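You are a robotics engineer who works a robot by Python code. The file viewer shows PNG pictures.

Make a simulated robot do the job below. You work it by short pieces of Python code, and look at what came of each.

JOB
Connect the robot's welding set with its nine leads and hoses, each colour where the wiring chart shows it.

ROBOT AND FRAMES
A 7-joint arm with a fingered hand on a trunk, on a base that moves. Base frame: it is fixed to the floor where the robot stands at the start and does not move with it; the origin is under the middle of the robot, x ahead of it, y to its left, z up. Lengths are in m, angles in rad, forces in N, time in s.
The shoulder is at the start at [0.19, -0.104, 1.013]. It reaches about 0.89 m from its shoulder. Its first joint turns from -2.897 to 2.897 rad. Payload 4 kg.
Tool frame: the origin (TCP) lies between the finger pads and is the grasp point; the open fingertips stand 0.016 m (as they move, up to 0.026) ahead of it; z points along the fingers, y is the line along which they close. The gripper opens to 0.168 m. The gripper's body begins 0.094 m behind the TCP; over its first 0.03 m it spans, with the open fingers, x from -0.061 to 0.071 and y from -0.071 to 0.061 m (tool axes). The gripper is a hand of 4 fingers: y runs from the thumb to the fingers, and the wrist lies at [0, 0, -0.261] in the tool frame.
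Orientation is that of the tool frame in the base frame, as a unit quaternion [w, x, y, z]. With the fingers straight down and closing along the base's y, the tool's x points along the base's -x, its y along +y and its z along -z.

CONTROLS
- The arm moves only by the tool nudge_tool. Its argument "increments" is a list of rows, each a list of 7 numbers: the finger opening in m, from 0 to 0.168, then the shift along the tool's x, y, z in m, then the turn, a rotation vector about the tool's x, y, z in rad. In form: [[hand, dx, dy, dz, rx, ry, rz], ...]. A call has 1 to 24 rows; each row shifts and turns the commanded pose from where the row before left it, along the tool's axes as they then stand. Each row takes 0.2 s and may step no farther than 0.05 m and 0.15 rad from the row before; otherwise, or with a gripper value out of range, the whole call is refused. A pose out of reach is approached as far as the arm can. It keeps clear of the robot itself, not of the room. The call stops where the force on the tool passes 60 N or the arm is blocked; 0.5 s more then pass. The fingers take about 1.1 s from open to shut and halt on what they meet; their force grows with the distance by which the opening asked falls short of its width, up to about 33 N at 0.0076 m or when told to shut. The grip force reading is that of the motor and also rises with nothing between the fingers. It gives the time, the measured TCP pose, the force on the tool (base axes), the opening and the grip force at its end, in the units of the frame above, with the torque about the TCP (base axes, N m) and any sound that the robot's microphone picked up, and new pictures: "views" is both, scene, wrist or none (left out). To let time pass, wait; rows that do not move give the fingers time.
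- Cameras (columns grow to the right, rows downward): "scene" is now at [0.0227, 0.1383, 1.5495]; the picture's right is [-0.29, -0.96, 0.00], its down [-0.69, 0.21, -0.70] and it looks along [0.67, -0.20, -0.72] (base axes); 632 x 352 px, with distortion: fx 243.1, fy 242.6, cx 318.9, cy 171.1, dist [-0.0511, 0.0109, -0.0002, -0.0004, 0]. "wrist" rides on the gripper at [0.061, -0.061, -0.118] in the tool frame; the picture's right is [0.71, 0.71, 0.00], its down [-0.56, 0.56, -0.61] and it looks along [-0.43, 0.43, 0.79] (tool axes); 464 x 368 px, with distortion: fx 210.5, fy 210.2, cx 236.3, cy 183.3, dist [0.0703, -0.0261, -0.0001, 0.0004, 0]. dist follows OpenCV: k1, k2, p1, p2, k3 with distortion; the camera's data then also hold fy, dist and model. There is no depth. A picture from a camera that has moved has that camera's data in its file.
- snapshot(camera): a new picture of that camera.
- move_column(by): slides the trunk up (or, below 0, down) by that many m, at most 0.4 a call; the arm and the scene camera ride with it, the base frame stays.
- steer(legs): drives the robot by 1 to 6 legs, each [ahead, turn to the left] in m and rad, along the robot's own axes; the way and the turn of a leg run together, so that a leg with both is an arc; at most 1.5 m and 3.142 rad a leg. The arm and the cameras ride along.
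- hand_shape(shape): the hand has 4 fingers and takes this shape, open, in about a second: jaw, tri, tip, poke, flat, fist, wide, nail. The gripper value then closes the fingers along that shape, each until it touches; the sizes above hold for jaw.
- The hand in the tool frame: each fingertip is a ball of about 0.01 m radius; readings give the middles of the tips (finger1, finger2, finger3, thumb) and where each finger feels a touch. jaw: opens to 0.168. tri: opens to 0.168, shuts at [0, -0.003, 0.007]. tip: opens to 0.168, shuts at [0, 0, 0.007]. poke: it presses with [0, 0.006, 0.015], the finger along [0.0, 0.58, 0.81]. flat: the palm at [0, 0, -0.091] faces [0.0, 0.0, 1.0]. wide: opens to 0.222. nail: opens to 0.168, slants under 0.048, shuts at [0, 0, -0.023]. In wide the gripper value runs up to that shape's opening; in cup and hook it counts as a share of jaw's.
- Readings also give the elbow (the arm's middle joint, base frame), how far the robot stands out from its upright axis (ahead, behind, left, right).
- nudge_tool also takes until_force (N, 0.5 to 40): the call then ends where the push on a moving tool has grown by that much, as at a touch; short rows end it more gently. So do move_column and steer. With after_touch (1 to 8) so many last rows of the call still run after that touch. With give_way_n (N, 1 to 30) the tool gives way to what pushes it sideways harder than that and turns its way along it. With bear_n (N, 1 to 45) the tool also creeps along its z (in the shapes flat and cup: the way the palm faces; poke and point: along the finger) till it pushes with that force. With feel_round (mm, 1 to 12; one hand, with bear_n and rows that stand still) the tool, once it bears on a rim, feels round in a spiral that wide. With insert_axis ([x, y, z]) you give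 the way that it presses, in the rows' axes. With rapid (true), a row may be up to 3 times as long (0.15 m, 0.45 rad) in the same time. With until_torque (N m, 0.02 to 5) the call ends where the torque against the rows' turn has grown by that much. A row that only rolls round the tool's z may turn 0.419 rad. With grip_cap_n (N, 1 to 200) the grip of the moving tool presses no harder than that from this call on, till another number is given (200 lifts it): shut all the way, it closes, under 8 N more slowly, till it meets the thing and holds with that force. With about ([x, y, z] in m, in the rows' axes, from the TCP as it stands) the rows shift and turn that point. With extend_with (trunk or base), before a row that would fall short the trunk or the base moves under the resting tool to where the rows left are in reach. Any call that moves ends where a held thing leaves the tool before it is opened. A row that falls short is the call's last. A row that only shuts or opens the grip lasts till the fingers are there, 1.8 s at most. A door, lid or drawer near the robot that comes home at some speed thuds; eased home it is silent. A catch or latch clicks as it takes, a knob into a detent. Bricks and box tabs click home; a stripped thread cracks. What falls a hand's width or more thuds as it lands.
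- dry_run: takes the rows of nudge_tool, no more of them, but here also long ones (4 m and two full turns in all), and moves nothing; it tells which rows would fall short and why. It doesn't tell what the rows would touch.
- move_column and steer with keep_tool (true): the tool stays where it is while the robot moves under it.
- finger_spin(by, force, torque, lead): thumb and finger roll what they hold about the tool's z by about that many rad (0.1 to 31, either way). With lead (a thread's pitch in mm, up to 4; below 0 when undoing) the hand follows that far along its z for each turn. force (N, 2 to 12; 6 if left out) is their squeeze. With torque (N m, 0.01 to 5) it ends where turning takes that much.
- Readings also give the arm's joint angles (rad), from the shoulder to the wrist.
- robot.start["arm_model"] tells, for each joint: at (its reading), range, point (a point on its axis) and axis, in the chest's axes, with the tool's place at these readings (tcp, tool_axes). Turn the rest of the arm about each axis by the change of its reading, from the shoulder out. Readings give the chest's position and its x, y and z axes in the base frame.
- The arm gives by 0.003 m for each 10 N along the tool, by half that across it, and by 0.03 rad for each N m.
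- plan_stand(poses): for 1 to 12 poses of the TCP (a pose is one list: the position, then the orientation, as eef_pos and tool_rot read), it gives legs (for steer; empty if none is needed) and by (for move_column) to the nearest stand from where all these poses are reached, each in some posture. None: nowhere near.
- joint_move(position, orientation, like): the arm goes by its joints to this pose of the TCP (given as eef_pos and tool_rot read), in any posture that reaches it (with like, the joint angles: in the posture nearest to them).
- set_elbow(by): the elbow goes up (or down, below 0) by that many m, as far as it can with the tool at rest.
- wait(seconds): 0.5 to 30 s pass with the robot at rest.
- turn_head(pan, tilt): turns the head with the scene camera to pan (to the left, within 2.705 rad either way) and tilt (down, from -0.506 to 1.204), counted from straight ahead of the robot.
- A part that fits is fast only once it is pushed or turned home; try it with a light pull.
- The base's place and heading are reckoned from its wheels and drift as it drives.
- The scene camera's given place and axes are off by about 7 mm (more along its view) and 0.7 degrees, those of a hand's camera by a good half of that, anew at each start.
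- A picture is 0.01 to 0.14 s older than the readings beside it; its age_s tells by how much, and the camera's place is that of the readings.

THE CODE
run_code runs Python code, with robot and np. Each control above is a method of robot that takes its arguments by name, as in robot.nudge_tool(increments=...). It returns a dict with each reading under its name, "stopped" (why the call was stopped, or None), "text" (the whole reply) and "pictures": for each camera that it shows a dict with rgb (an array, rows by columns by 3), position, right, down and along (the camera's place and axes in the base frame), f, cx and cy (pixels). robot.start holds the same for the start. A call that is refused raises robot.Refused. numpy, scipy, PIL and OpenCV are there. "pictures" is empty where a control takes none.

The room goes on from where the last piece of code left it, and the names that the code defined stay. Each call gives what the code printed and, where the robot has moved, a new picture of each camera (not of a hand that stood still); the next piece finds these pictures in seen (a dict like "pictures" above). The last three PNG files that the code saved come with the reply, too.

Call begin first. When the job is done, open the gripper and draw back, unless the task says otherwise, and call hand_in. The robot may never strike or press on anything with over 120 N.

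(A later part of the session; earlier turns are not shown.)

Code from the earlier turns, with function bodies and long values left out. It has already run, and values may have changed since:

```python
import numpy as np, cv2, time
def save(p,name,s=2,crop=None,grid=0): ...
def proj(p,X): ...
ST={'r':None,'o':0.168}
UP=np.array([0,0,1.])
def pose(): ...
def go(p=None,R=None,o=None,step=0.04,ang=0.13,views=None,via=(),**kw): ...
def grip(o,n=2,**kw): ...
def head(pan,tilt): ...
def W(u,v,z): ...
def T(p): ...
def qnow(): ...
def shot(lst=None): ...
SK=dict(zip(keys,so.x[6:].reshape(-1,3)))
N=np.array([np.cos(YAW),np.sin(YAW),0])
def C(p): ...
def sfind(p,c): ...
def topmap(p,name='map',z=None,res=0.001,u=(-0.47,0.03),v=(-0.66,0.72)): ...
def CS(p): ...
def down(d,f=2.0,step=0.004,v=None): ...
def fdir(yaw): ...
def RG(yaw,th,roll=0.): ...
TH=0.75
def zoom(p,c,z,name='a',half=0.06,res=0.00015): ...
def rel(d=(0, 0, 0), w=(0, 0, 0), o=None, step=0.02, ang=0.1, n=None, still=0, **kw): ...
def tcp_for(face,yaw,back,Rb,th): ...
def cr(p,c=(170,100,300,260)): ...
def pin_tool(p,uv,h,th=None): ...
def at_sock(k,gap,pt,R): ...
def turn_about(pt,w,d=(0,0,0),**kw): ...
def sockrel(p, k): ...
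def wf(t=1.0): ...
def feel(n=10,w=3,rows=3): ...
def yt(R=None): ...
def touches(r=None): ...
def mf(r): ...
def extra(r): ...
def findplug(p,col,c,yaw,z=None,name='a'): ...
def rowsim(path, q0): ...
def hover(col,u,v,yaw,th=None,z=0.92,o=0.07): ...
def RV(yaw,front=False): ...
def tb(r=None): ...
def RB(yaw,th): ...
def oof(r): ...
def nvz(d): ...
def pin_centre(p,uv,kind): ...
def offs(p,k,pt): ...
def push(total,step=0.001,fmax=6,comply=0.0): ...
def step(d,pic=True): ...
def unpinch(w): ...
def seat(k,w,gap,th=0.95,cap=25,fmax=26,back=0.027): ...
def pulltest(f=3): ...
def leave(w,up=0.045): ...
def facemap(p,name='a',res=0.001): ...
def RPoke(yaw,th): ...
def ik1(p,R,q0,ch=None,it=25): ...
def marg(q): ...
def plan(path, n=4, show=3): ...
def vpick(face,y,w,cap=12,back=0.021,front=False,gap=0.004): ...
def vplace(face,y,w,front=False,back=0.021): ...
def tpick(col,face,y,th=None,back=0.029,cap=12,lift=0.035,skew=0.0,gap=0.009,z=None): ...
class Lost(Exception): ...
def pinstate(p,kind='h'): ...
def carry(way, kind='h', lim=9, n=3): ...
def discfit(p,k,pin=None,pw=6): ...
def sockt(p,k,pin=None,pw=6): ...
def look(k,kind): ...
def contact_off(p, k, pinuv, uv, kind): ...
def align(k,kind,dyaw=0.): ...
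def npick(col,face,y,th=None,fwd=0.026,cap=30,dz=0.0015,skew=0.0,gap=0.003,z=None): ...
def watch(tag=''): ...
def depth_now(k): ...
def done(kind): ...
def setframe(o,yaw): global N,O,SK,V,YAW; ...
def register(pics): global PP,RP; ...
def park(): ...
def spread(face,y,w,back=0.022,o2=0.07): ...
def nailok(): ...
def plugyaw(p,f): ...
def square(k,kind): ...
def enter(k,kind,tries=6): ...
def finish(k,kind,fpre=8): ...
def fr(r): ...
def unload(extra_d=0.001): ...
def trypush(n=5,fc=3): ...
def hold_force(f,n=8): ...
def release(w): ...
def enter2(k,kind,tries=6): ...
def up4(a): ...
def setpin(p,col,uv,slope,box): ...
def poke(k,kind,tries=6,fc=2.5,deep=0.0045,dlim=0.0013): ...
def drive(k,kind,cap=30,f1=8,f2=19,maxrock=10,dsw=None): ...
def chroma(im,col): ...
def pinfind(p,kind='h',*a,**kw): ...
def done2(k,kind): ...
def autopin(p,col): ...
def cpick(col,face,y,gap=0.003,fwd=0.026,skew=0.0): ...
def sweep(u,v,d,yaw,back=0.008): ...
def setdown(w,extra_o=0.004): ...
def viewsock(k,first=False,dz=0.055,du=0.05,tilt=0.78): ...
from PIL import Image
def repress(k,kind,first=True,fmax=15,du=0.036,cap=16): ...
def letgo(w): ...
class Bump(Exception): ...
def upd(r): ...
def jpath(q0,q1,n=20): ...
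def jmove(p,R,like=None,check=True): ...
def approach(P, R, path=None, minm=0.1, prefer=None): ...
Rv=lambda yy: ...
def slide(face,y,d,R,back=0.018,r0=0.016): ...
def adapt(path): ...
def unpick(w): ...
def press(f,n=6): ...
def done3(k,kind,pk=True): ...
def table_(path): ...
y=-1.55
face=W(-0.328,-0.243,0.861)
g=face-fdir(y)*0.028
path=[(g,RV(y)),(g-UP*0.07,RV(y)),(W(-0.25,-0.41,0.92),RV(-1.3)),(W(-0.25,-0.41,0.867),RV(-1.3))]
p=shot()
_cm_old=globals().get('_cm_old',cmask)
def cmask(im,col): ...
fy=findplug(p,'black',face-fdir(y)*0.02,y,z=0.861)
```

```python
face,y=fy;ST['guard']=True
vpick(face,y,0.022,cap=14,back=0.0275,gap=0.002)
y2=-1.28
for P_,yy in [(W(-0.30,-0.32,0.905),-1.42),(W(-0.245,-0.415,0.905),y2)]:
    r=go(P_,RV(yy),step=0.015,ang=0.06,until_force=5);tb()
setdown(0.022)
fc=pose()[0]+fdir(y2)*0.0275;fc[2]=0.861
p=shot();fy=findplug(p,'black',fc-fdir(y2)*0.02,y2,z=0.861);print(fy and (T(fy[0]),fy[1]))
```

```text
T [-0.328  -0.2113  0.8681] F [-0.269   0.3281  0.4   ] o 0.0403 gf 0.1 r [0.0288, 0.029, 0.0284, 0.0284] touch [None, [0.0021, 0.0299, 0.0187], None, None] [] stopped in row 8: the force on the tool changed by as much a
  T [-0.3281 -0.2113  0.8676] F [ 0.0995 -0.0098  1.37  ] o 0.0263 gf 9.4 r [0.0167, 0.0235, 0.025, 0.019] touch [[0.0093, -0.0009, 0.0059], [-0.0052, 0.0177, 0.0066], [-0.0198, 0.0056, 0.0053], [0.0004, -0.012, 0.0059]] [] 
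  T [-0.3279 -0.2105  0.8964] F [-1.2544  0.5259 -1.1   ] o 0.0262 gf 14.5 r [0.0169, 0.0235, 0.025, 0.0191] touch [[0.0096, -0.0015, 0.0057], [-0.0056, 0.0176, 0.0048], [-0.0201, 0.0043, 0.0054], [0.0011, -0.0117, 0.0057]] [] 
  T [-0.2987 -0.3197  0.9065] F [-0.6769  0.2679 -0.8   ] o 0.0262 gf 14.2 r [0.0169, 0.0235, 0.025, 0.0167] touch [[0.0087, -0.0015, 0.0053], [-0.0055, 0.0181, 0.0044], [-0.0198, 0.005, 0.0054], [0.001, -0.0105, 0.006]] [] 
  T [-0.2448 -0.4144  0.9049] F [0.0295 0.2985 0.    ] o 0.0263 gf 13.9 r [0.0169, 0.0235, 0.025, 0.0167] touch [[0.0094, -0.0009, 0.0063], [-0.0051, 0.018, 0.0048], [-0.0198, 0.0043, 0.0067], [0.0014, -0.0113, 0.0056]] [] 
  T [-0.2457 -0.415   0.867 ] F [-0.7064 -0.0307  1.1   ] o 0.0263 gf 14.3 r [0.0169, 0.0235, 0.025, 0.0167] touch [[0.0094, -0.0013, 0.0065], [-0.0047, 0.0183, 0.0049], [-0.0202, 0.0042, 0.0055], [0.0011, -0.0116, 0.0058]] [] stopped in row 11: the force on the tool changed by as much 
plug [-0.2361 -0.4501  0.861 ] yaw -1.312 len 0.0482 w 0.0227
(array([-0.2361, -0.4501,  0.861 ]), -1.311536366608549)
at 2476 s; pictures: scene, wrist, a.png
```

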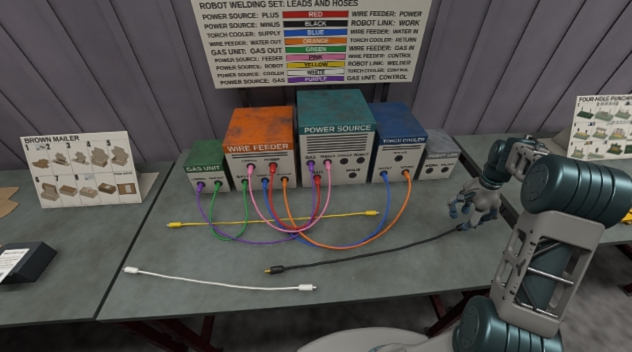

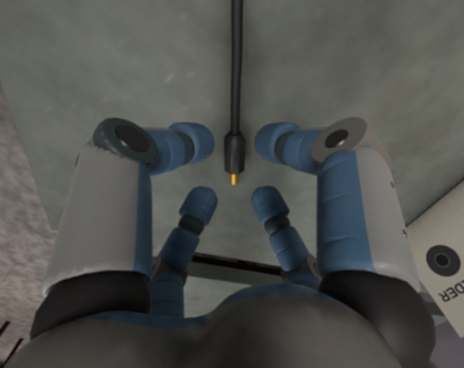

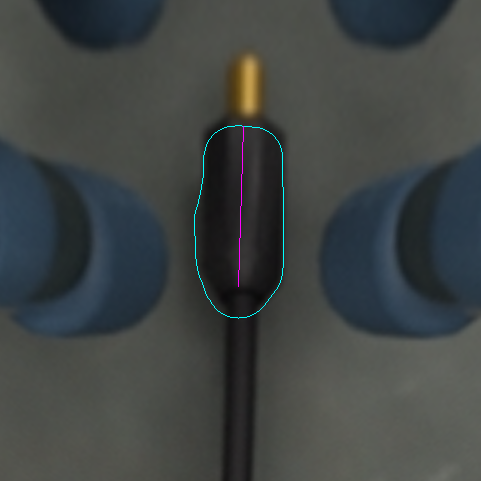

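```python
face,y=fy;k='RL_WORK';kind='p'
go(W(-0.33,-0.40,1.08),step=0.03)
g=face-fdir(y)*0.023+UP*0.02
way=[(W(-0.22,-0.43,0.90),RG(-1.05,0.78)),(W(-0.15,-0.425,0.91),RG(-0.55,0.84)),(W(-0.095,-0.408,0.92),RG(-0.15,0.9))]
path=[(g,RG(y,TH))]+way+[(SK[k]-N*0.025+UP*0.015,RG(0,0.95))]
P0=g+UP*0.17-N*0.06
o=plan([(P0,RG(y,TH))]+path,show=4);print(jpath(qnow(),o[0][1],7))
approach(P0,RG(y,TH),path)
c=T(face-fdir(y)*0.02);fy=hover('black',c[0],c[1],y);print(fy and (T(fy[0]),fy[1]))
```

```text
plan 0.3 [-0.6   1.65  0.14  1.93  0.19  0.33  2.49] [-0.6   1.75  1.42  0.39 -1.02  0.51  2.11]
  plan 0.26 [-0.4   1.44  0.02  2.07  0.19  0.31  2.49] [-0.4   1.54  1.08  1.06 -0.9   0.31  1.81]
  plan 0.2 [-0.2   1.21 -0.09  2.2   0.21  0.3   2.51] [-0.2   1.33  0.94  1.35 -0.86  0.21  1.7 ]
  plan 0.1 [-0.    0.93 -0.2   2.31  0.26  0.31  2.55] [-0.    1.1   0.84  1.56 -0.82  0.13  1.63]
[[-0.3308 -0.4014  1.0794]
 [-0.2692 -0.4328  1.0645]
 [-0.2246 -0.4497  1.0537]
 [-0.2031 -0.4539  1.047 ]
 [-0.2085 -0.4488  1.0444]
 [-0.242  -0.4386  1.0458]
 [-0.302  -0.4279  1.051 ]]
  posture 0.3 [-0.6   1.65  0.14  1.93  0.19  0.33  2.49] [-0.6   1.75  1.42  0.39 -1.02  0.51  2.11]
  jpath umax -0.202 zmin 1.044
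plug [-0.2301 -0.442   0.861 ] yaw -1.045 len 0.0837 w 0.0438
(array([-0.2301, -0.442 ,  0.861 ]), -1.0447100842170836)
at 2483 s; pictures: scene, wrist, a.png
```

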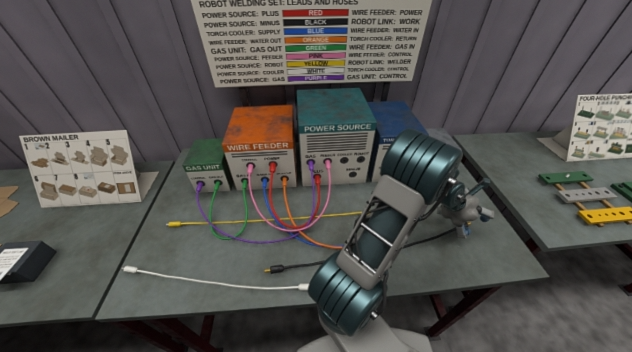

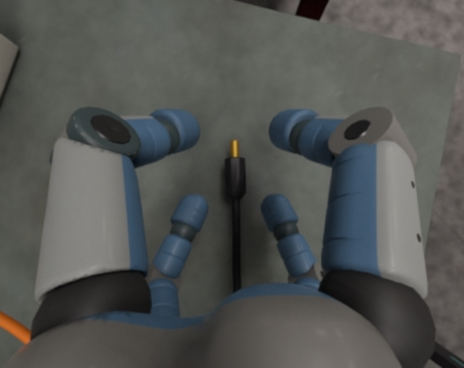

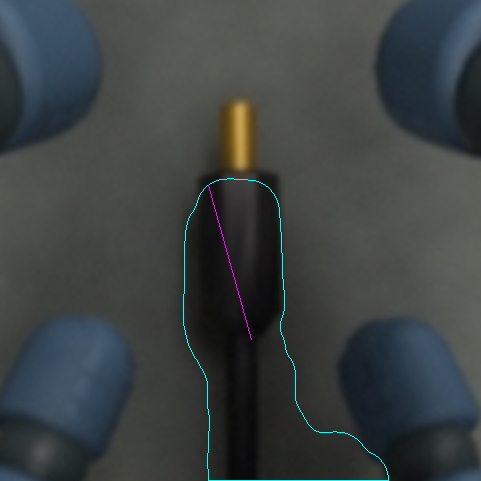

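```python
_findplug0=globals().get('_findplug0',findplug)
def findplug(p,col,c,yaw,z=None,name='a'):
    if col!='black': return _findplug0(p,col,c,yaw,z=z,name=name)
    z=z or 0.861;c=np.array(c,float).copy();c[2]=z;f=fdir(yaw);l=np.cross(UP,f);J,I=np.meshgrid(np.arange(481),np.arange(481))
    X=c+((240-I)[...,None]*f+(240-J)[...,None]*l)/4000
    uv=proj(C(p),X.reshape(-1,3)).reshape(481,481,2).astype(np.float32);im=cv2.remap(p['rgb'],uv[...,0],uv[...,1],cv2.INTER_CUBIC)
    F_=im.astype(float);m=((F_[...,0]-F_[...,2]>35)&(F_[...,1]>0.6*F_[...,0])&(F_[...,0]>F_[...,1])).astype(np.uint8)
    n,lab,st,ce=cv2.connectedComponentsWithStats(m)
    js=[j for j in range(1,n) if 500<st[j,4]<4000]
    if not js: print('no pin');return None
    j=min(js,key=lambda j:np.linalg.norm(ce[j]-[240,130]));Y,Xx=np.nonzero(lab==j);px=(np.percentile(Xx,3)+np.percentile(Xx,97))/2;py=Y.mean();yb=np.percentile(Y,99)
    row=int(min(470,yb+195));pr=cv2.GaussianBlur(F_.mean(2)[row-8:row+8].mean(0)[None],(0,0),8)[0];a=int(max(0,px-70));cx=a+np.argmin(pr[a:int(px+70)])
    dy=np.arctan2(cx-px,row-py);xb=px+(yb+5-py)*np.tan(dy)
    face=c+((240-yb-5)*f+(240-xb)*l)/4000;print('plug',T(face),'yaw',round(yaw+dy,3))
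    if name:
        im=im.copy();cv2.line(im,(int(xb),int(yb+5)),(int(cx),row),(255,0,255),1);Image.fromarray(im).save(name+'.png')
    return face,yaw+dy
p=shot();fy=findplug(p,'black',face-fdir(y)*0.02,y,name='b');face,y=fy
ST['guard']=True
p=npick('black',face,y,fwd=0.023,cap=25)
grip(0.0,2,grip_cap_n=18);p0=watch('table')
rel(UP*0.012,step=0.004,still=3);tb();p1=watch('lift')
save(np.hstack([cr(x,(180,110,290,230)) for x in (p0,p1)]),'a',4)
```

```text
plug [-0.2365 -0.4461  0.861 ] yaw -1.335
plug [-0.2364 -0.4466  0.861 ] yaw -1.34
  T [-0.2424 -0.4239  0.8813] F [-0.4484  0.5468  1.7   ] o 0.0407 gf 0.0 r [0.0293, 0.0283, 0.0296, 0.0299] touch [None, [-0.006, 0.0305, 0.0167], [-0.0307, 0.0068, 0.0169], None] [] stopped in row 8: the force on the tool changed by as much a
  T [-0.2416 -0.4245  0.8811] F [-0.1681 -0.0738 -0.25  ] o 0.0119 gf 25.3 r [0.0088, 0.0233, 0.0216, 0.0073] touch [None, [-0.0045, 0.0191, 0.005], [-0.0184, 0.0046, 0.0048], None] [] 
   table [-0.2416 -0.4245  0.8811] pin [235.  129.1] r [0.0238, 0.0216] [[-0.0032, 0.0188, 0.0053], [-0.0182, 0.0042, 0.0061]] 18.1
  T [-0.2427 -0.4246  0.8922] F [-0.5277  0.2531 -0.9   ] o 0.0125 gf 18.1 r [0.0088, 0.0238, 0.0216, 0.0073] touch [None, [-0.0043, 0.018, 0.005], [-0.0181, 0.0041, 0.0067], None] [] 
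   lift [-0.2427 -0.4245  0.8921] pin [235.2 129. ] r [0.0238, 0.0216] [[-0.0043, 0.0197, 0.0047], [-0.0177, 0.004, 0.0064]] 17.9
at 2497 s; pictures: scene, wrist, b.png, a.png
```

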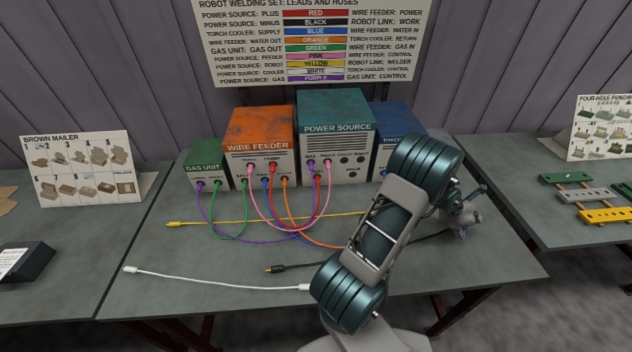

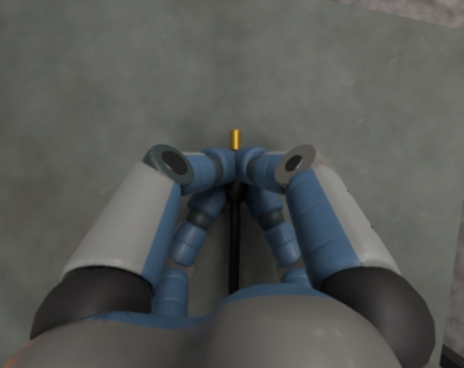

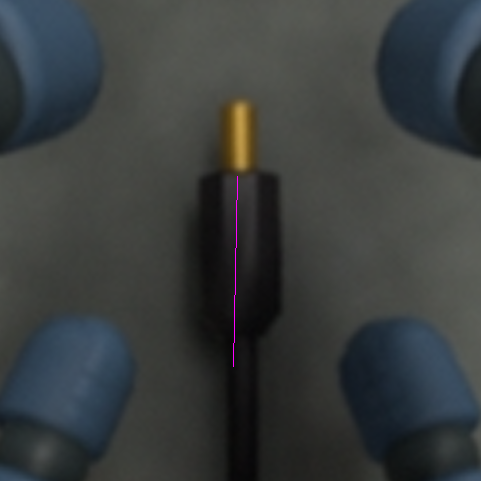

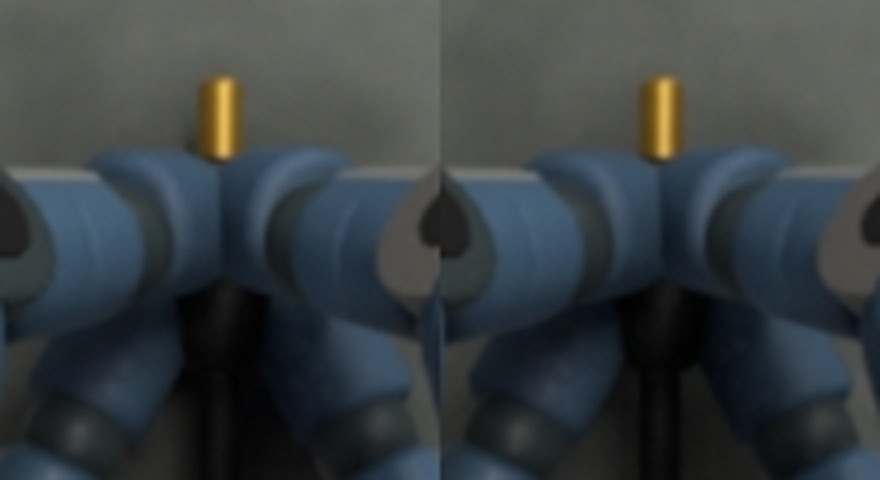

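```python
ST['h']=-0.0205;ST['edge']=0.85
pt=pin_centre(p1,pinfind(p1)[0],kind);print(pt)
R1=RG(0,0.85);P=at_sock(k,0.022,pt,R1);print(T(P))
p=carry([(W(-0.22,-0.43,0.90),RG(-1.05,0.77)),(W(-0.15,-0.425,0.91),RG(-0.55,0.8)),(W(-0.10,-0.408,0.92),RG(-0.15,0.85)),(P,R1)],kind,lim=5);print(qnow())
save(p,'b',4,crop=(160,60,310,230))
ST['guard']=False
ok=enter2(k,kind,5);print(ok,T(pose()[0]),ST['z0'],yt())
```

```text
[ 0.0125 -0.0111  0.0436]
[-0.0657 -0.4005  0.9224]
   at [-0.2202 -0.4297  0.9013] -1.05 pin [235.4 129.1] r [0.0238, 0.0216] [ 0.   0.6 -0.6] q7 2.396
   at [-0.1853 -0.4266  0.9049] -0.8 pin [235.6 129.3] r [0.0238, 0.0218] [ 0.1  0.4 -0.8] q7 2.112
   at [-0.1491 -0.4247  0.9102] -0.54 pin [235.6 129.3] r [0.0238, 0.0218] [-0.2  0.7 -0.7] q7 1.876
   at [-0.1233 -0.416   0.9153] -0.35 pin [235.7 129.3] r [0.0238, 0.0218] [-0.3  0.1 -0.6] q7 1.726
   at [-0.1019 -0.4094  0.92  ] -0.15 pin [235.8 129.1] r [0.0238, 0.0218] [-0.3  0.  -0.9] q7 1.616
   at [-0.0671 -0.3999  0.9215] -0.01 pin [236.  129.3] r [0.0238, 0.0218] [-0.4  0.3 -0.3] q7 1.62
[-0.049  1.206  0.747  1.616 -0.794  0.25   1.62 ]
 far [ 0.0233 -0.0004  0.0004] 342 [236.  129.2]
 near [ 0.0034 -0.0001  0.    ] 282 [235.9 129. ] [-0.0369  0.0338 -0.68  ]
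  [ 0.002  -0.0001  0.0008] yaw -0.033
  try 0 moved 0.007 [-0.0377 -0.4009  0.9213] F [-1.5  0.6 -0.4] depth 0.0046 off [-0.    0.06] pin-hole [ 0.02 -2.02] 329
True [-0.0377 -0.4009  0.9214] 0.9211 (-0.004716392369488035, 0.851888729972125, -0.00037306065569392096)
at 2519 s; pictures: scene, wrist, b.png, a.png
```

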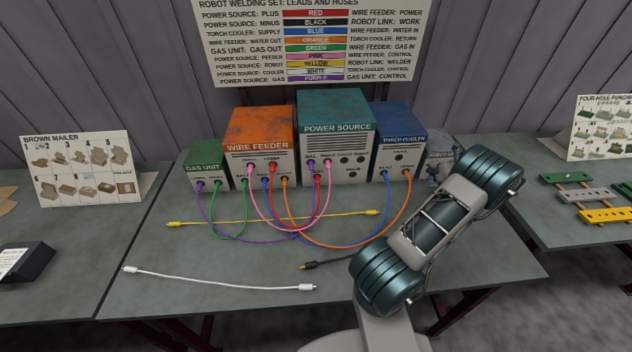

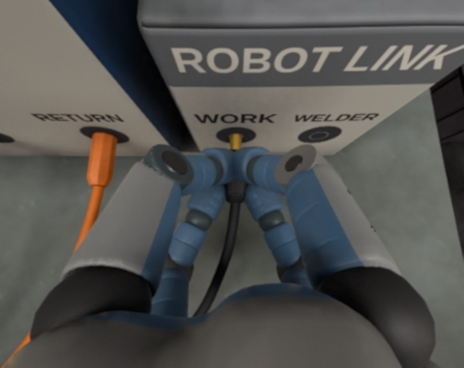

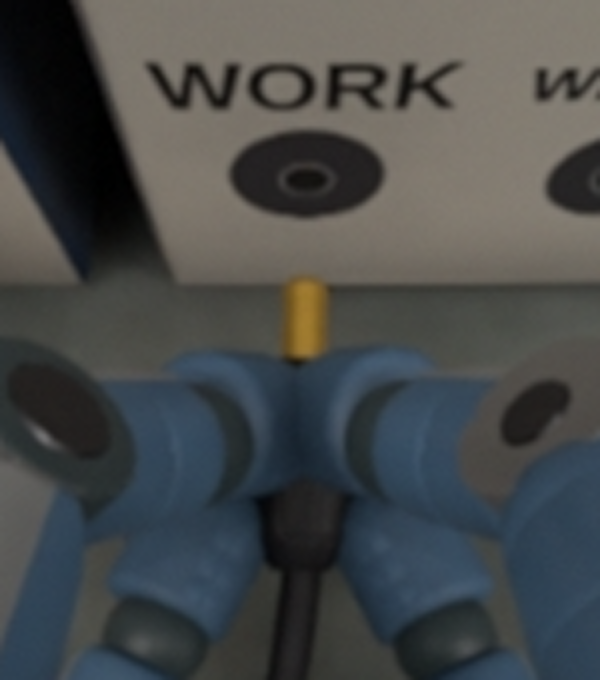

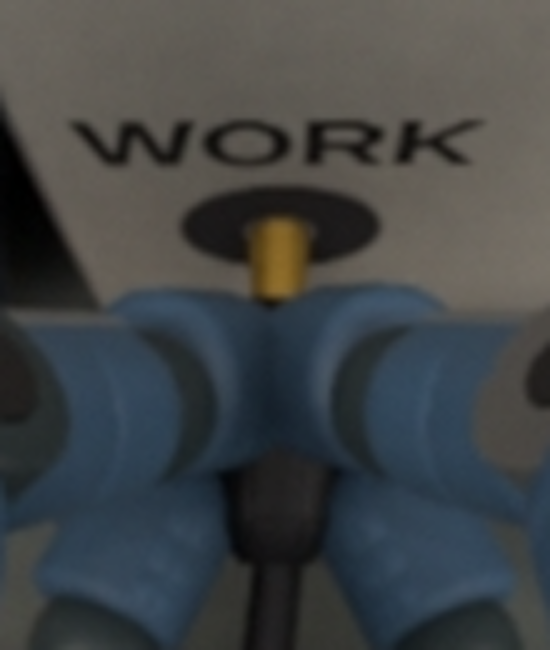

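```python
turn_about(ST['pt'],UP*0.025,ang=0.02)
ok=drive(k,kind,cap=30,f1=9,f2=20,maxrock=6);print(ok)
p=shot();save(p,'b',5,crop=(180,90,290,220))
if ok: s=done3(k,kind)
```

```text
[-6.   1.1 -0.4] [-0.0351 -0.4022  0.9225] dep 0.0065 [ 0.022  0.849 -0.003] r [0.0245, 0.0218] [] 
   [-6.4  1.3  0.4] [-0.0322 -0.4027  0.9211] dep 0.0116 [ 0.022  0.849 -0.003] r [0.0245, 0.0218] [] 
   [-12.7   1.4   1.5] [-0.0287 -0.4018  0.9219] dep 0.0132 [ 0.019  0.841 -0.003] r [0.0245, 0.0218] [] 
   [-14.5   0.3  -0.1] [-0.025  -0.4013  0.9225] dep 0.0189 [ 0.016  0.84  -0.002] r [0.0245, 0.0209] ['heard: snap'] 
True
  press [-15.6   0.6   0.5] [-0.0246 -0.4015  0.9226] []
   pull [-0.025  -0.4012  0.9226] [-6.6 -1.6 -0.6] []
   pull [-0.0254 -0.4009  0.9224] [-0.1 -2.7  0.9] []
   pull [-0.0245 -0.3999  0.9221] [ 1.8 -2.2  1.1] []
   pull [-0.0246 -0.3999  0.9222] [ 3.7 -2.  -0.5] []
  press [-9.9 -0.6  0.6] [-0.0252 -0.4008  0.9228] []
  soft [-4.1 -2.   1.3] 5.3
  rel [ 1.5 -1.   3.6] 0.0
  rel [0.1 0.3 0.7]
  rel [-0.3 -0.3 -0.3]
  T [-0.0427 -0.4004  0.9583] F [ 0.0897 -0.1094 -0.4   ] o 0.0516 gf 0.2 r [0.0358, 0.036, 0.036, 0.0349] touch [None, None, None, None] [] 
  jpath umax -0.158 zmin 1.13
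at 2560 s; pictures: scene, wrist, b.png, a.png, map.png
```

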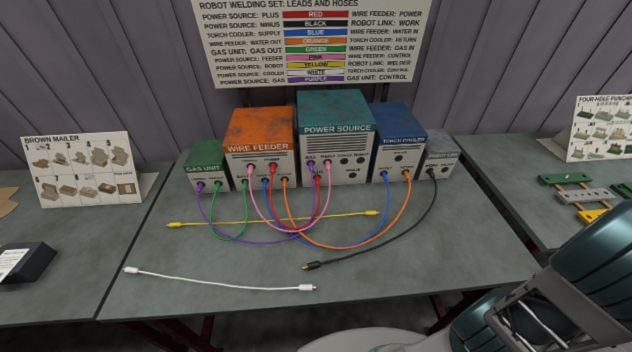

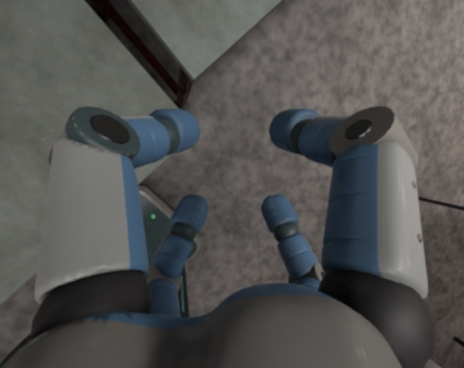

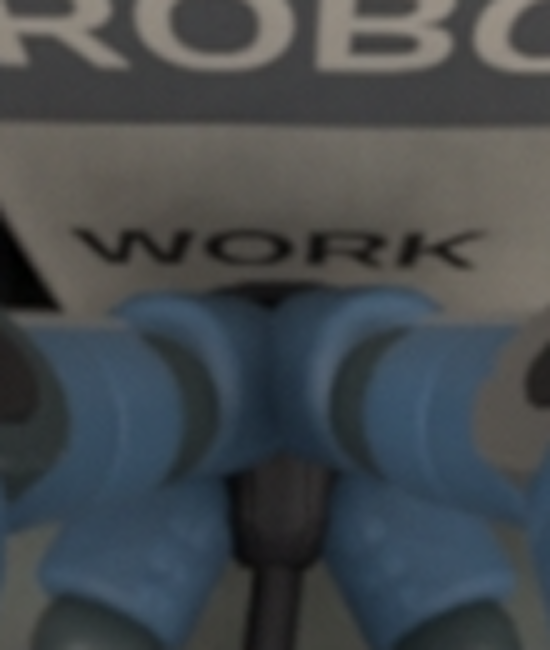

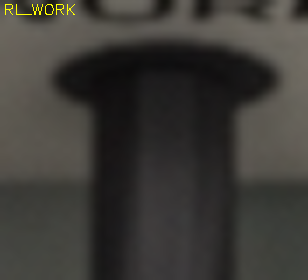

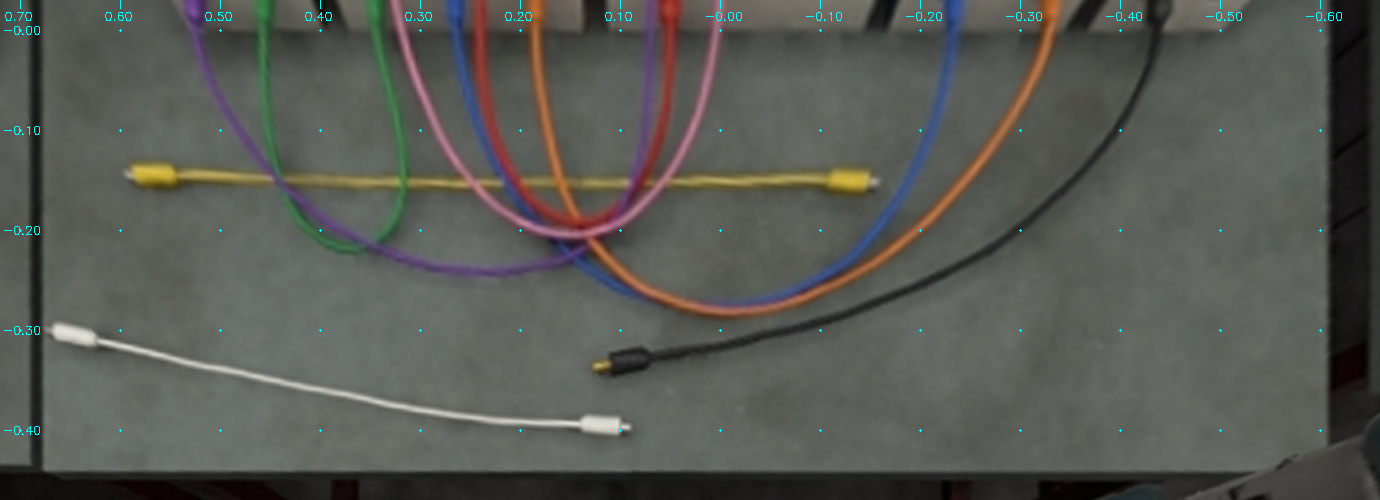

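```python
y=-1.57;face=W(-0.151,-0.148,0.859)
g=face-fdir(y)*0.022;g[2]=0.94
path=[(g,RV(y)),(g-UP*0.07,RV(y)),(W(-0.15,-0.3,0.93),RV(y)),(W(-0.155,-0.47,0.93),RV(y)),(W(-0.155,-0.47,0.867),RV(y))]
o=plan([(g+UP*0.12-N*0.06,RV(y))]+path,show=4)
approach(g+UP*0.12-N*0.06,RV(y),path)
go(g,o=0.06);rel(still=2)
p=shot();save(p,'b',2)
fy=findplug(p,'yellow',face-fdir(y)*0.02,y,z=0.859);print(fy and (T(fy[0]),fy[1]))
```

```text
plan 0.68 [ 0.8  -0.93 -0.01  1.83  0.    1.33  0.91] [ 0.8  -0.12  0.83  1.28  0.    1.03  0.1 ]
  plan 0.66 [ 1.   -1.18  0.1   1.7   0.    1.34  0.96] [ 1.   -0.39  0.86  1.22  0.    1.06  0.17]
  plan 0.63 [ 1.2  -1.4   0.22  1.54  0.    1.38  0.98] [ 1.2  -0.65  0.94  1.08  0.    1.12  0.22]
  plan 0.57 [ 0.6  -0.66 -0.1   1.92  0.    1.32  0.83] [0.6  0.15 0.83 1.28 0.   1.03 0.03]
  posture 0.68 [ 0.8  -0.93 -0.01  1.83  0.    1.33  0.91] [ 0.8  -0.12  0.83  1.28  0.    1.03  0.1 ]
  jpath umax -0.204 zmin 1.06
plug [-0.1549 -0.1486  0.859 ] yaw -1.625 len 0.0464 w 0.0189
(array([-0.1549, -0.1486,  0.859 ]), -1.6249422990058713)
at 2564 s; pictures: scene, wrist, b.png, a.png
```

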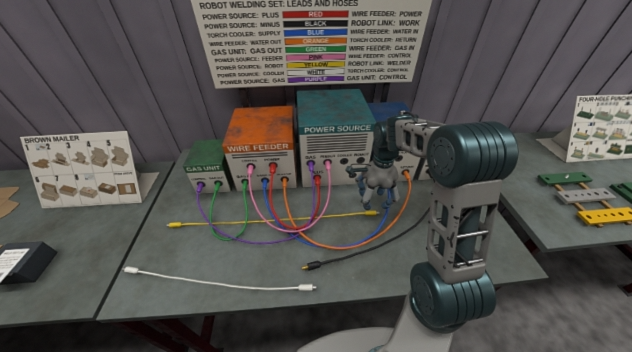

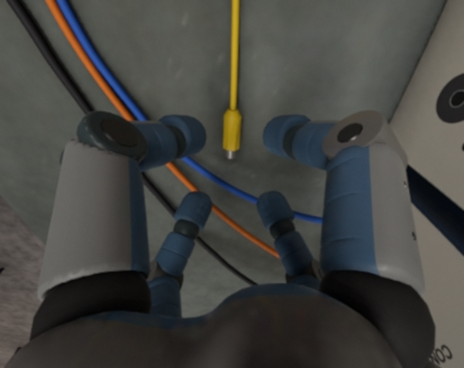

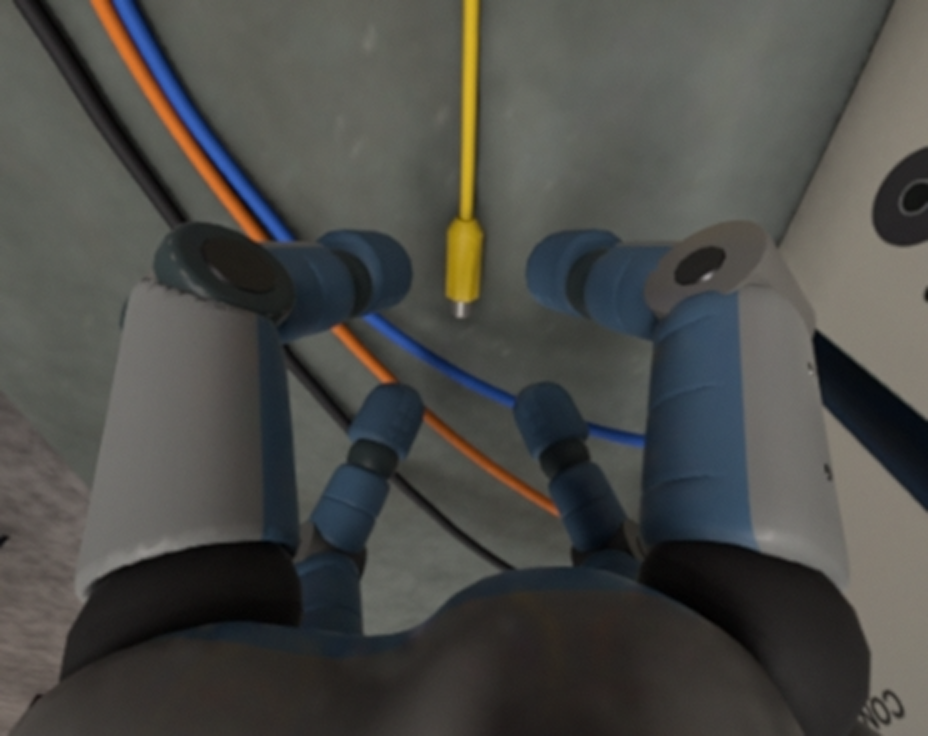

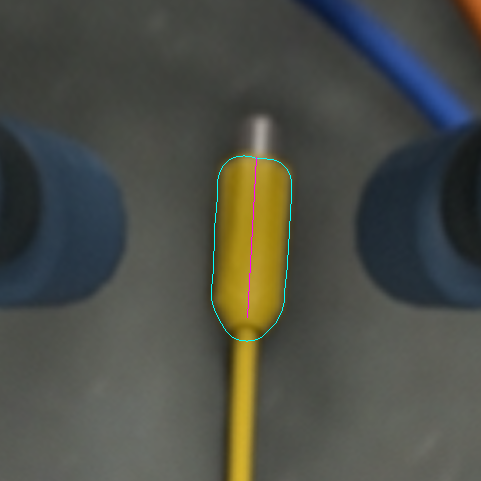

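```python
face,y=fy;ST['guard']=True
vpick(face,y,0.018,cap=14,back=0.023,gap=0.002)
go(W(-0.15,-0.135,0.93),RV(-1.57),step=0.015,until_force=3)
ims=[]
for v_ in [-0.22,-0.30,-0.38,-0.46]:
    r=go(W(-0.14,v_,0.935),step=0.015,until_force=2.5);tb()
    s=robot.snapshot(camera='scene')['pictures']['scene'];ims.append(cr(s,(150,160,350,265)))
    if r['stopped']: break
while len(ims)<4: ims.append(ims[-1]*0)
save(np.vstack([np.hstack(ims[:2]),np.hstack(ims[2:])]),'a',3)
```

```text
T [-0.1525 -0.1258  0.8681] F [-0.2187 -0.1794  0.4   ] o 0.0353 gf 0.1 r [0.0267, 0.0254, 0.0258, 0.0263] touch [None, None, None, [-0.0011, -0.0284, 0.0175]] [] stopped in row 9: the force on the tool changed by as much a
  T [-0.1525 -0.1256  0.8678] F [-0.1214 -0.0081  0.85  ] o 0.0279 gf 9.6 r [0.0215, 0.0185, 0.0194, 0.0203] touch [[0.015, -0.0029, 0.0058], [-0.0032, 0.0149, 0.0041], [-0.0159, 0.0036, 0.005], [0.0033, -0.0138, 0.0047]] [] 
  T [-0.1532 -0.1262  0.8965] F [-0.3686  0.3379  0.6   ] o 0.0278 gf 10.0 r [0.0215, 0.0177, 0.0173, 0.0203] touch [[0.0148, -0.0017, 0.0052], [-0.0036, 0.0151, 0.0046], [-0.0147, 0.0029, 0.004], [0.0013, -0.0139, 0.0051]] [] 
  T [-0.1392 -0.2195  0.934 ] F [0.9251 0.21   0.    ] o 0.0289 gf 10.2 r [0.0195, 0.0177, 0.0176, 0.0193] touch [[0.013, -0.001, 0.0043], [-0.003, 0.0158, 0.0043], [-0.0153, 0.0026, 0.0038], [0.0017, -0.0122, 0.0037]] [] 
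  T [-0.1375 -0.3019  0.9355] F [-0.3095  0.935  -0.2   ] o 0.0276 gf 8.9 r [0.0195, 0.0182, 0.0179, 0.0191] touch [[0.0123, -0.0008, 0.0049], [-0.0028, 0.0157, 0.005], [-0.014, 0.0027, 0.005], [0.0009, -0.0128, 0.0051]] [] 
  T [-0.141  -0.3796  0.9352] F [ 0.1105 -0.9153 -0.9   ] o 0.0281 gf 9.8 r [0.0191, 0.0175, 0.0184, 0.0195] touch [[0.0123, -0.0004, 0.0046], [-0.0023, 0.0149, 0.0043], [-0.0147, 0.0033, 0.0036], [0.0008, -0.0131, 0.0037]] [] 
  T [-0.139  -0.4597  0.9333] F [ 0.2384  0.3784 -0.8   ] o 0.0282 gf 10.4 r [0.0186, 0.0175, 0.0184, 0.0195] touch [[0.012, -0.0004, 0.0042], [-0.0038, 0.0149, 0.0036], [-0.0155, 0.0034, 0.0045], [0.0015, -0.0112, 0.0036]] []
at 2588 s; pictures: scene, wrist, a.png
```

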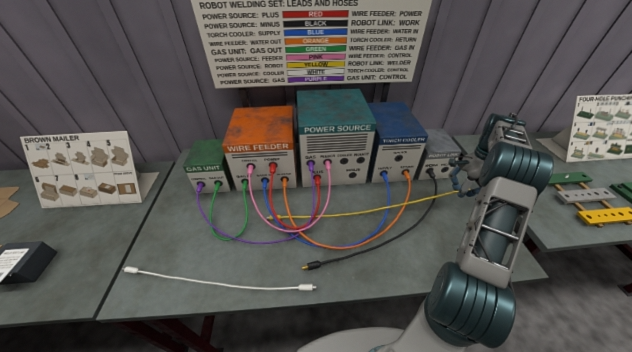

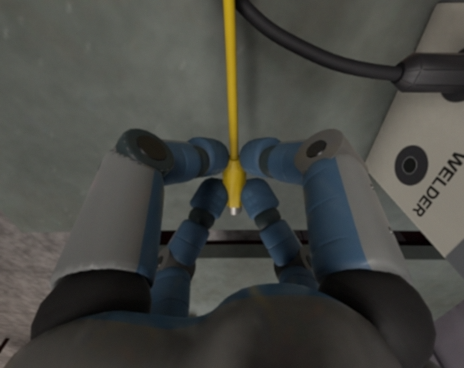

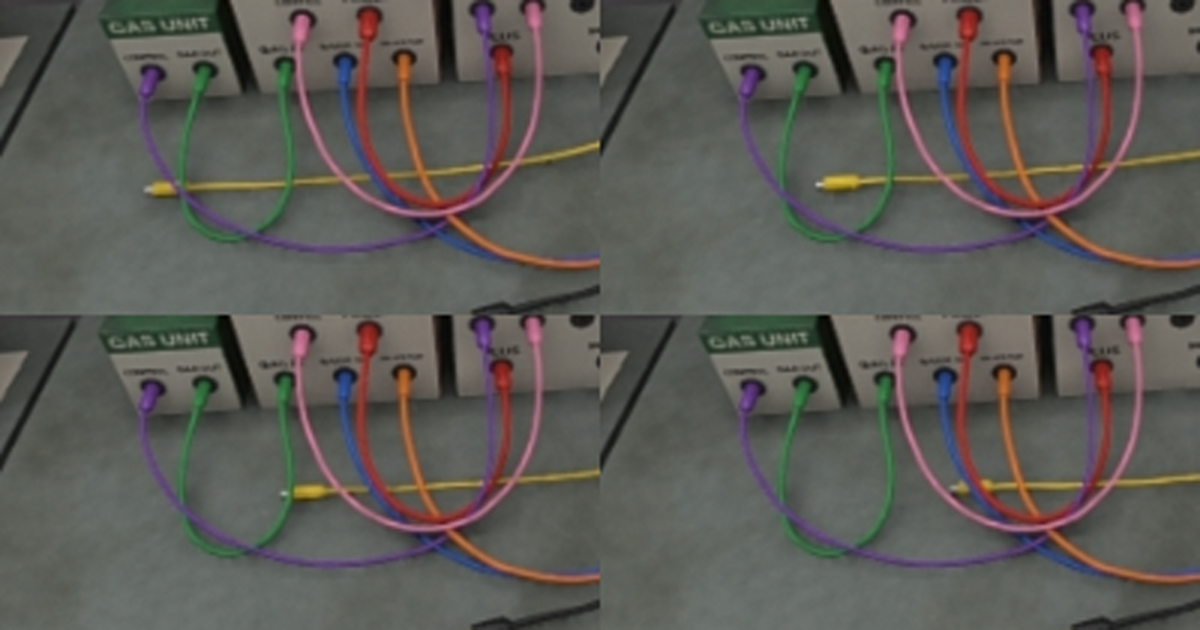

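```python
y2=-1.57
r=go(W(-0.16,-0.485,0.91),RV(y2),step=0.015,until_force=2.5);tb()
setdown(0.018)
fc=pose()[0]+fdir(y2)*0.023;fc[2]=0.859
p=shot();fy=findplug(p,'yellow',fc-fdir(y2)*0.02,y2,z=0.859);face,y=fy
k='RL_WELDER';kind='c';g=face-fdir(y)*0.026+UP*0.02
pullway=[(W(-0.16,-0.55,0.93),RG(y,TH)),(W(-0.17,-0.66,0.97),RG(-1.57,0.85)),(W(-0.19,-0.76,0.99),RG(-1.57,0.95))]
table_([(g+UP*0.12,RG(y,TH)),(g,RG(y,TH))]+pullway+[(W(-0.25,-0.62,0.96),RG(-1.1,0.8)),(W(-0.18,-0.52,0.94),RG(-0.5,0.78)),(SK[k]-N*0.025+UP*0.018,RG(0,0.78))])
s=head(-0.7,0.6);save(s,'b',2)
```

```text
T [-0.1605 -0.4848  0.9117] F [ 0.5074  0.0503 -1.    ] o 0.0278 gf 9.3 r [0.0186, 0.0175, 0.0184, 0.0189] touch [[0.0118, -0.0018, 0.0036], [-0.0037, 0.0148, 0.0041], [-0.0145, 0.003, 0.0033], [0.0004, -0.0119, 0.0037]] [] 
  T [-0.1592 -0.4837  0.8654] F [ 0.0405 -0.6069 -0.4   ] o 0.0282 gf 11.2 r [0.0186, 0.0179, 0.0185, 0.0187] touch [[0.0114, -0.0001, 0.004], [-0.0034, 0.0143, 0.0045], [-0.015, 0.0025, 0.0046], [0.0017, -0.0122, 0.0045]] [] stopped in row 12: the force on the tool changed by as much 
plug [-0.1589 -0.516   0.859 ] yaw -1.566 len 0.0465 w 0.019
[-0.159 -0.49   0.999] {-0.6: (0.39, 2.61), -0.4: (0.29, 2.71), -0.2: (0.21, 2.79), -0.0: (0.14, 2.86)}
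[-0.159 -0.49   0.879] {-0.8: (0.34, 2.66), -0.6: (0.2, 2.81), -0.4: (0.11, 2.89), -0.2: (0.03, 2.97), -0.0: (-0.05, 3.05)}
[-0.16 -0.55  0.93] {-0.4: (0.32, 2.68), -0.2: (0.23, 2.77), -0.0: (0.15, 2.85)}
[-0.17 -0.66  0.97] {-0.0: (0.42, 2.59)}
[-0.19 -0.76  0.99] {}
[-0.25 -0.62  0.96] {-0.6: (0.5, 2.3), -0.4: (0.69, 2.28), -0.2: (0.74, 2.26), -0.0: (0.74, 2.26)}
[-0.18 -0.52  0.94] {-0.6: (0.44, 2.02), -0.4: (0.62, 1.92), -0.2: (0.82, 1.86), -0.0: (0.86, 1.82)}
[-0.024 -0.467  0.923] {-0.0: (0.65, 1.88)}
at 2599 s; pictures: scene, wrist, a.png, b.png
```

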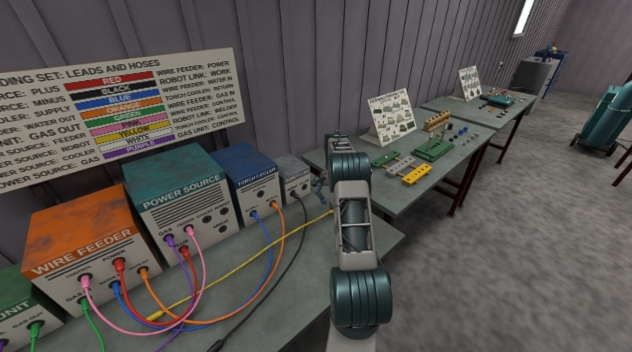

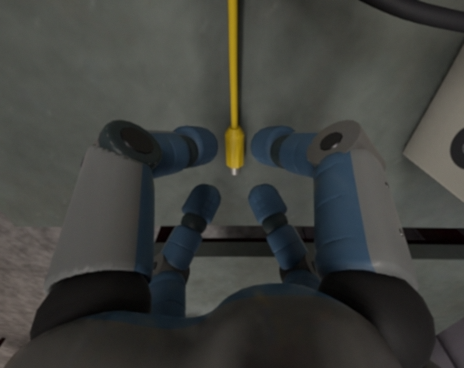

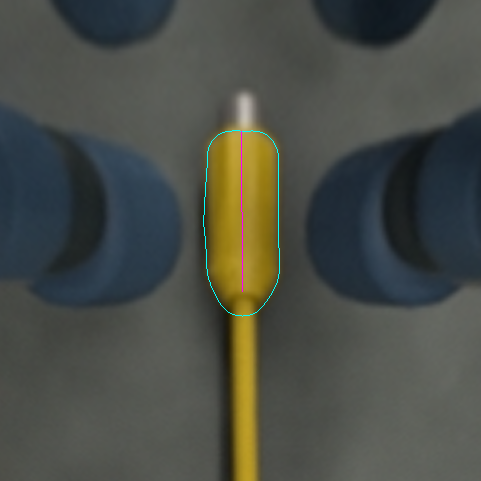

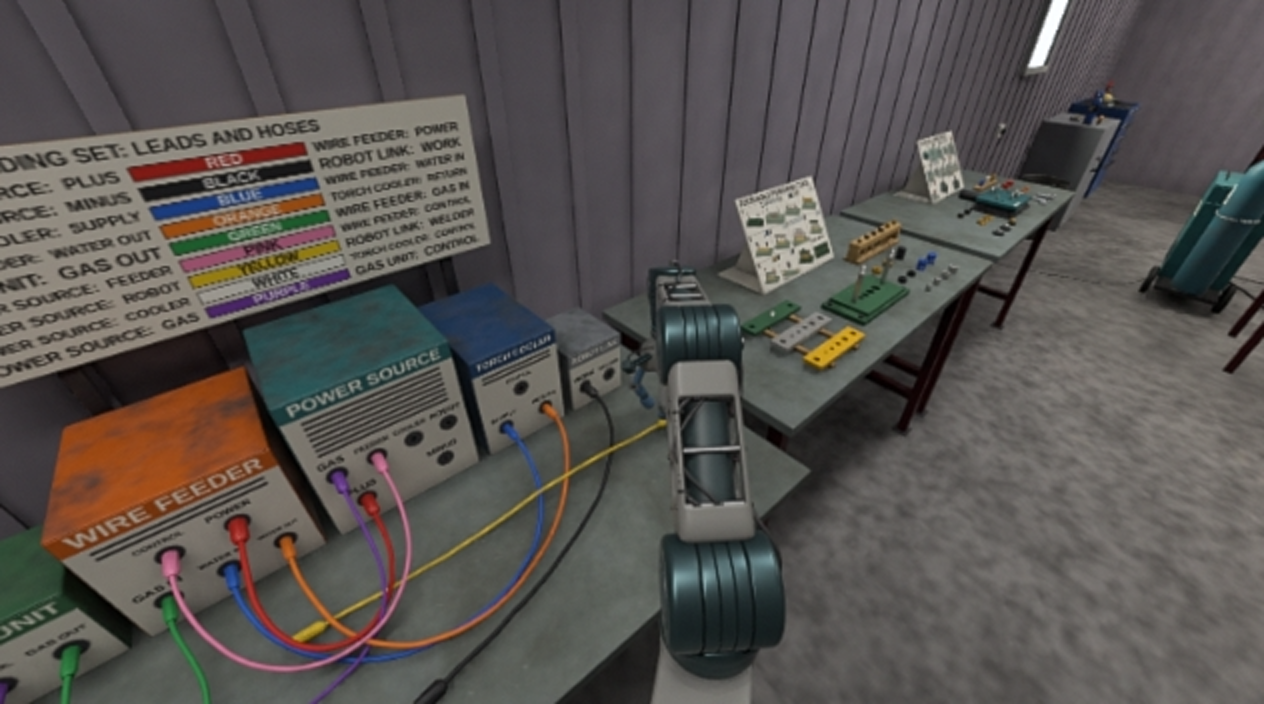

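```python
go(W(-0.28,-0.45,1.07),step=0.03)
approach(g+UP*0.15-N*0.06,RG(y,TH),[(g,RG(y,TH))])
c=T(face-fdir(y)*0.02);fy=hover('yellow',c[0],c[1],y);face,y=fy
ST['guard']=True
p1=cpick('yellow',face,y);uv0,sl=autopin(p1,'yellow');print(sl,ST['h'])
setpin(p1,'yellow',uv0,sl,(222,142,246,154))
for x in pullway: print([(round(a[1][0],1),round(a[0],2)) for a in plan([x],show=0) if a[1][6]>0])
```

```text
posture 0.33 [-0.8   1.6   0.81  0.98  0.63  0.65  2.55] [-0.8   1.52  1.28  0.65  0.64  0.55  2.67]
  jpath umax -0.14 zmin 1.029
plug [-0.1597 -0.5122  0.859 ] yaw -1.571 len 0.045 w 0.0186
plug [-0.1598 -0.5122  0.859 ] yaw -1.57 len 0.045 w 0.0183
  T [-0.1594 -0.4856  0.8793] F [0.6069 0.0405 0.7   ] o 0.0356 gf 0.1 r [0.0268, 0.0255, 0.0259, 0.0264] touch [None, None, [-0.0268, 0.0056, 0.0161], None] [] stopped in row 10: the force on the tool changed by as much 
  T [-0.1594 -0.4854  0.8793] F [0.0168 0.0687 0.14  ] o 0.0095 gf 21.8 r [0.0097, 0.0196, 0.0216, 0.0072] touch [None, [-0.0036, 0.0149, 0.0048], [-0.0159, 0.0042, 0.0044], None] [] 
  T [-0.1594 -0.4854  0.8793] F [-0.092   0.3909  0.01  ] o 0.0094 gf 17.3 r [0.0097, 0.0196, 0.0216, 0.0072] touch [None, [-0.0049, 0.0156, 0.0045], [-0.0163, 0.0039, 0.0045], None] [] 
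  T [-0.16   -0.4845  0.8921] F [-0.1523  0.0854 -0.18  ] o 0.0094 gf 16.8 r [0.0097, 0.0196, 0.0216, 0.0072] touch [None, [-0.0034, 0.0157, 0.0049], [-0.0159, 0.0038, 0.0045], None] [] 
  pin [234.53 135.7 ] contrast 84 rear x 233.84
-0.01209747908036688 -0.020299999999999985
[(-0.4, 0.32), (-0.2, 0.23), (-0.0, 0.16), (0.2, 0.08), (1.4, 0.05), (0.4, 0.02), (0.6, -0.04), (1.2, -0.04), (0.8, -0.07), (1.0, -0.08)]
[(1.4, 0.42), (-0.0, 0.42), (0.2, 0.33), (0.4, 0.26), (1.2, 0.22), (0.6, 0.21), (0.8, 0.18), (1.0, 0.18)]
[(0.4, 0.49), (0.6, 0.42), (1.0, 0.39), (0.8, 0.38), (1.2, 0.37)]
at 2619 s; pictures: scene, wrist, a.png
```

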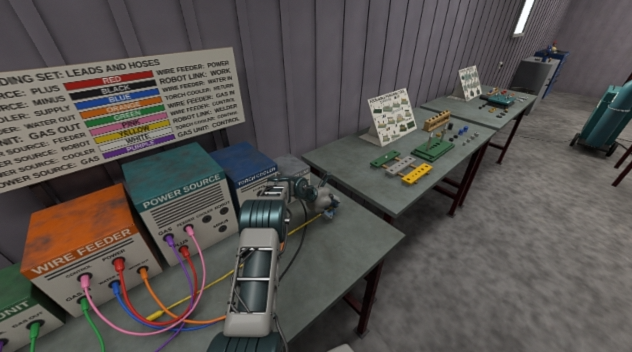

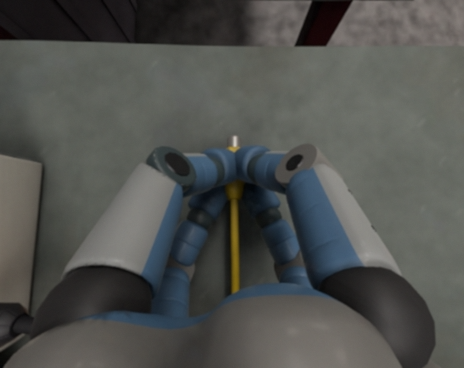

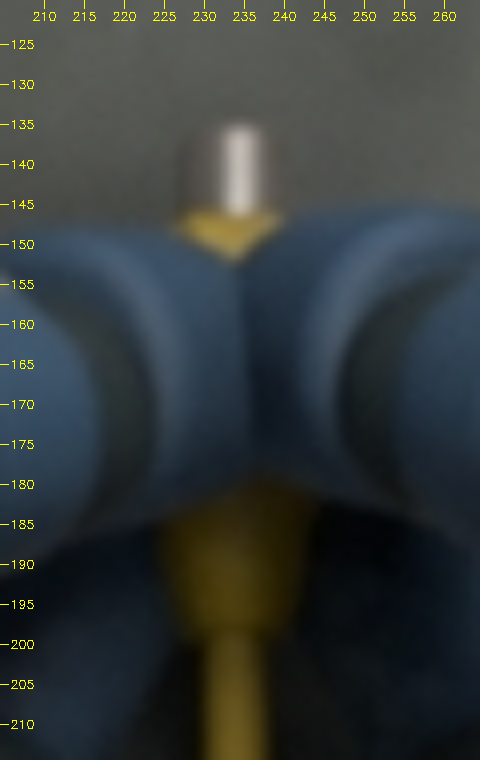

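```python
uv0=np.array([233.7,135.5]);setpin(p1,'yellow',uv0,0.0,(222,142,246,154))
head(-0.45,0.75)
ims=[]
for P_,R_ in [(W(-0.165,-0.53,0.93),RG(y,TH)),(W(-0.17,-0.60,0.955),RG(-1.57,0.8)),(W(-0.175,-0.66,0.97),RG(-1.57,0.85)),(W(-0.185,-0.72,0.98),RG(-1.57,0.9)),(W(-0.19,-0.765,0.985),RG(-1.57,0.95))]:
    r=go(P_,R_,step=0.012,ang=0.04,until_force=3);p=shot();print(T(r['eef_pos']),np.round(mf(r),1),pinfind(p,'c')[0],qnow(),r['stopped'])
    if r['stopped']: break
s=robot.snapshot(camera='scene')['pictures']['scene'];topmap(CS(s))
```

```text
[-0.1645 -0.5305  0.9274] [ 0.1 -0.1  0.3] [233.6742 135.4918] [-0.518  1.293  1.044  0.923  0.586  0.515  2.674] None
[-0.17   -0.6008  0.9569] [ 0.1  0.7 -0.1] [233.5983 135.4615] [-0.293  1.129  1.07   0.803  0.588  0.534  2.588] None
[-0.1755 -0.661   0.9704] [ 0.2 -0.3 -1.1] [233.6772 135.4551] [-0.101  0.981  1.114  0.703  0.574  0.518  2.539] None
[-0.185  -0.7199  0.9799] [ 0.4  0.1 -0.3] [233.7367 135.3555] [0.15  0.75  1.176 0.585 0.59  0.52  2.489] None
[-0.1907 -0.7648  0.9846] [ 0.4  1.1 -0.6] [233.7855 135.3635] [0.365 0.532 1.239 0.485 0.611 0.496 2.459] None
at 2638 s; pictures: scene, wrist, map.png
```

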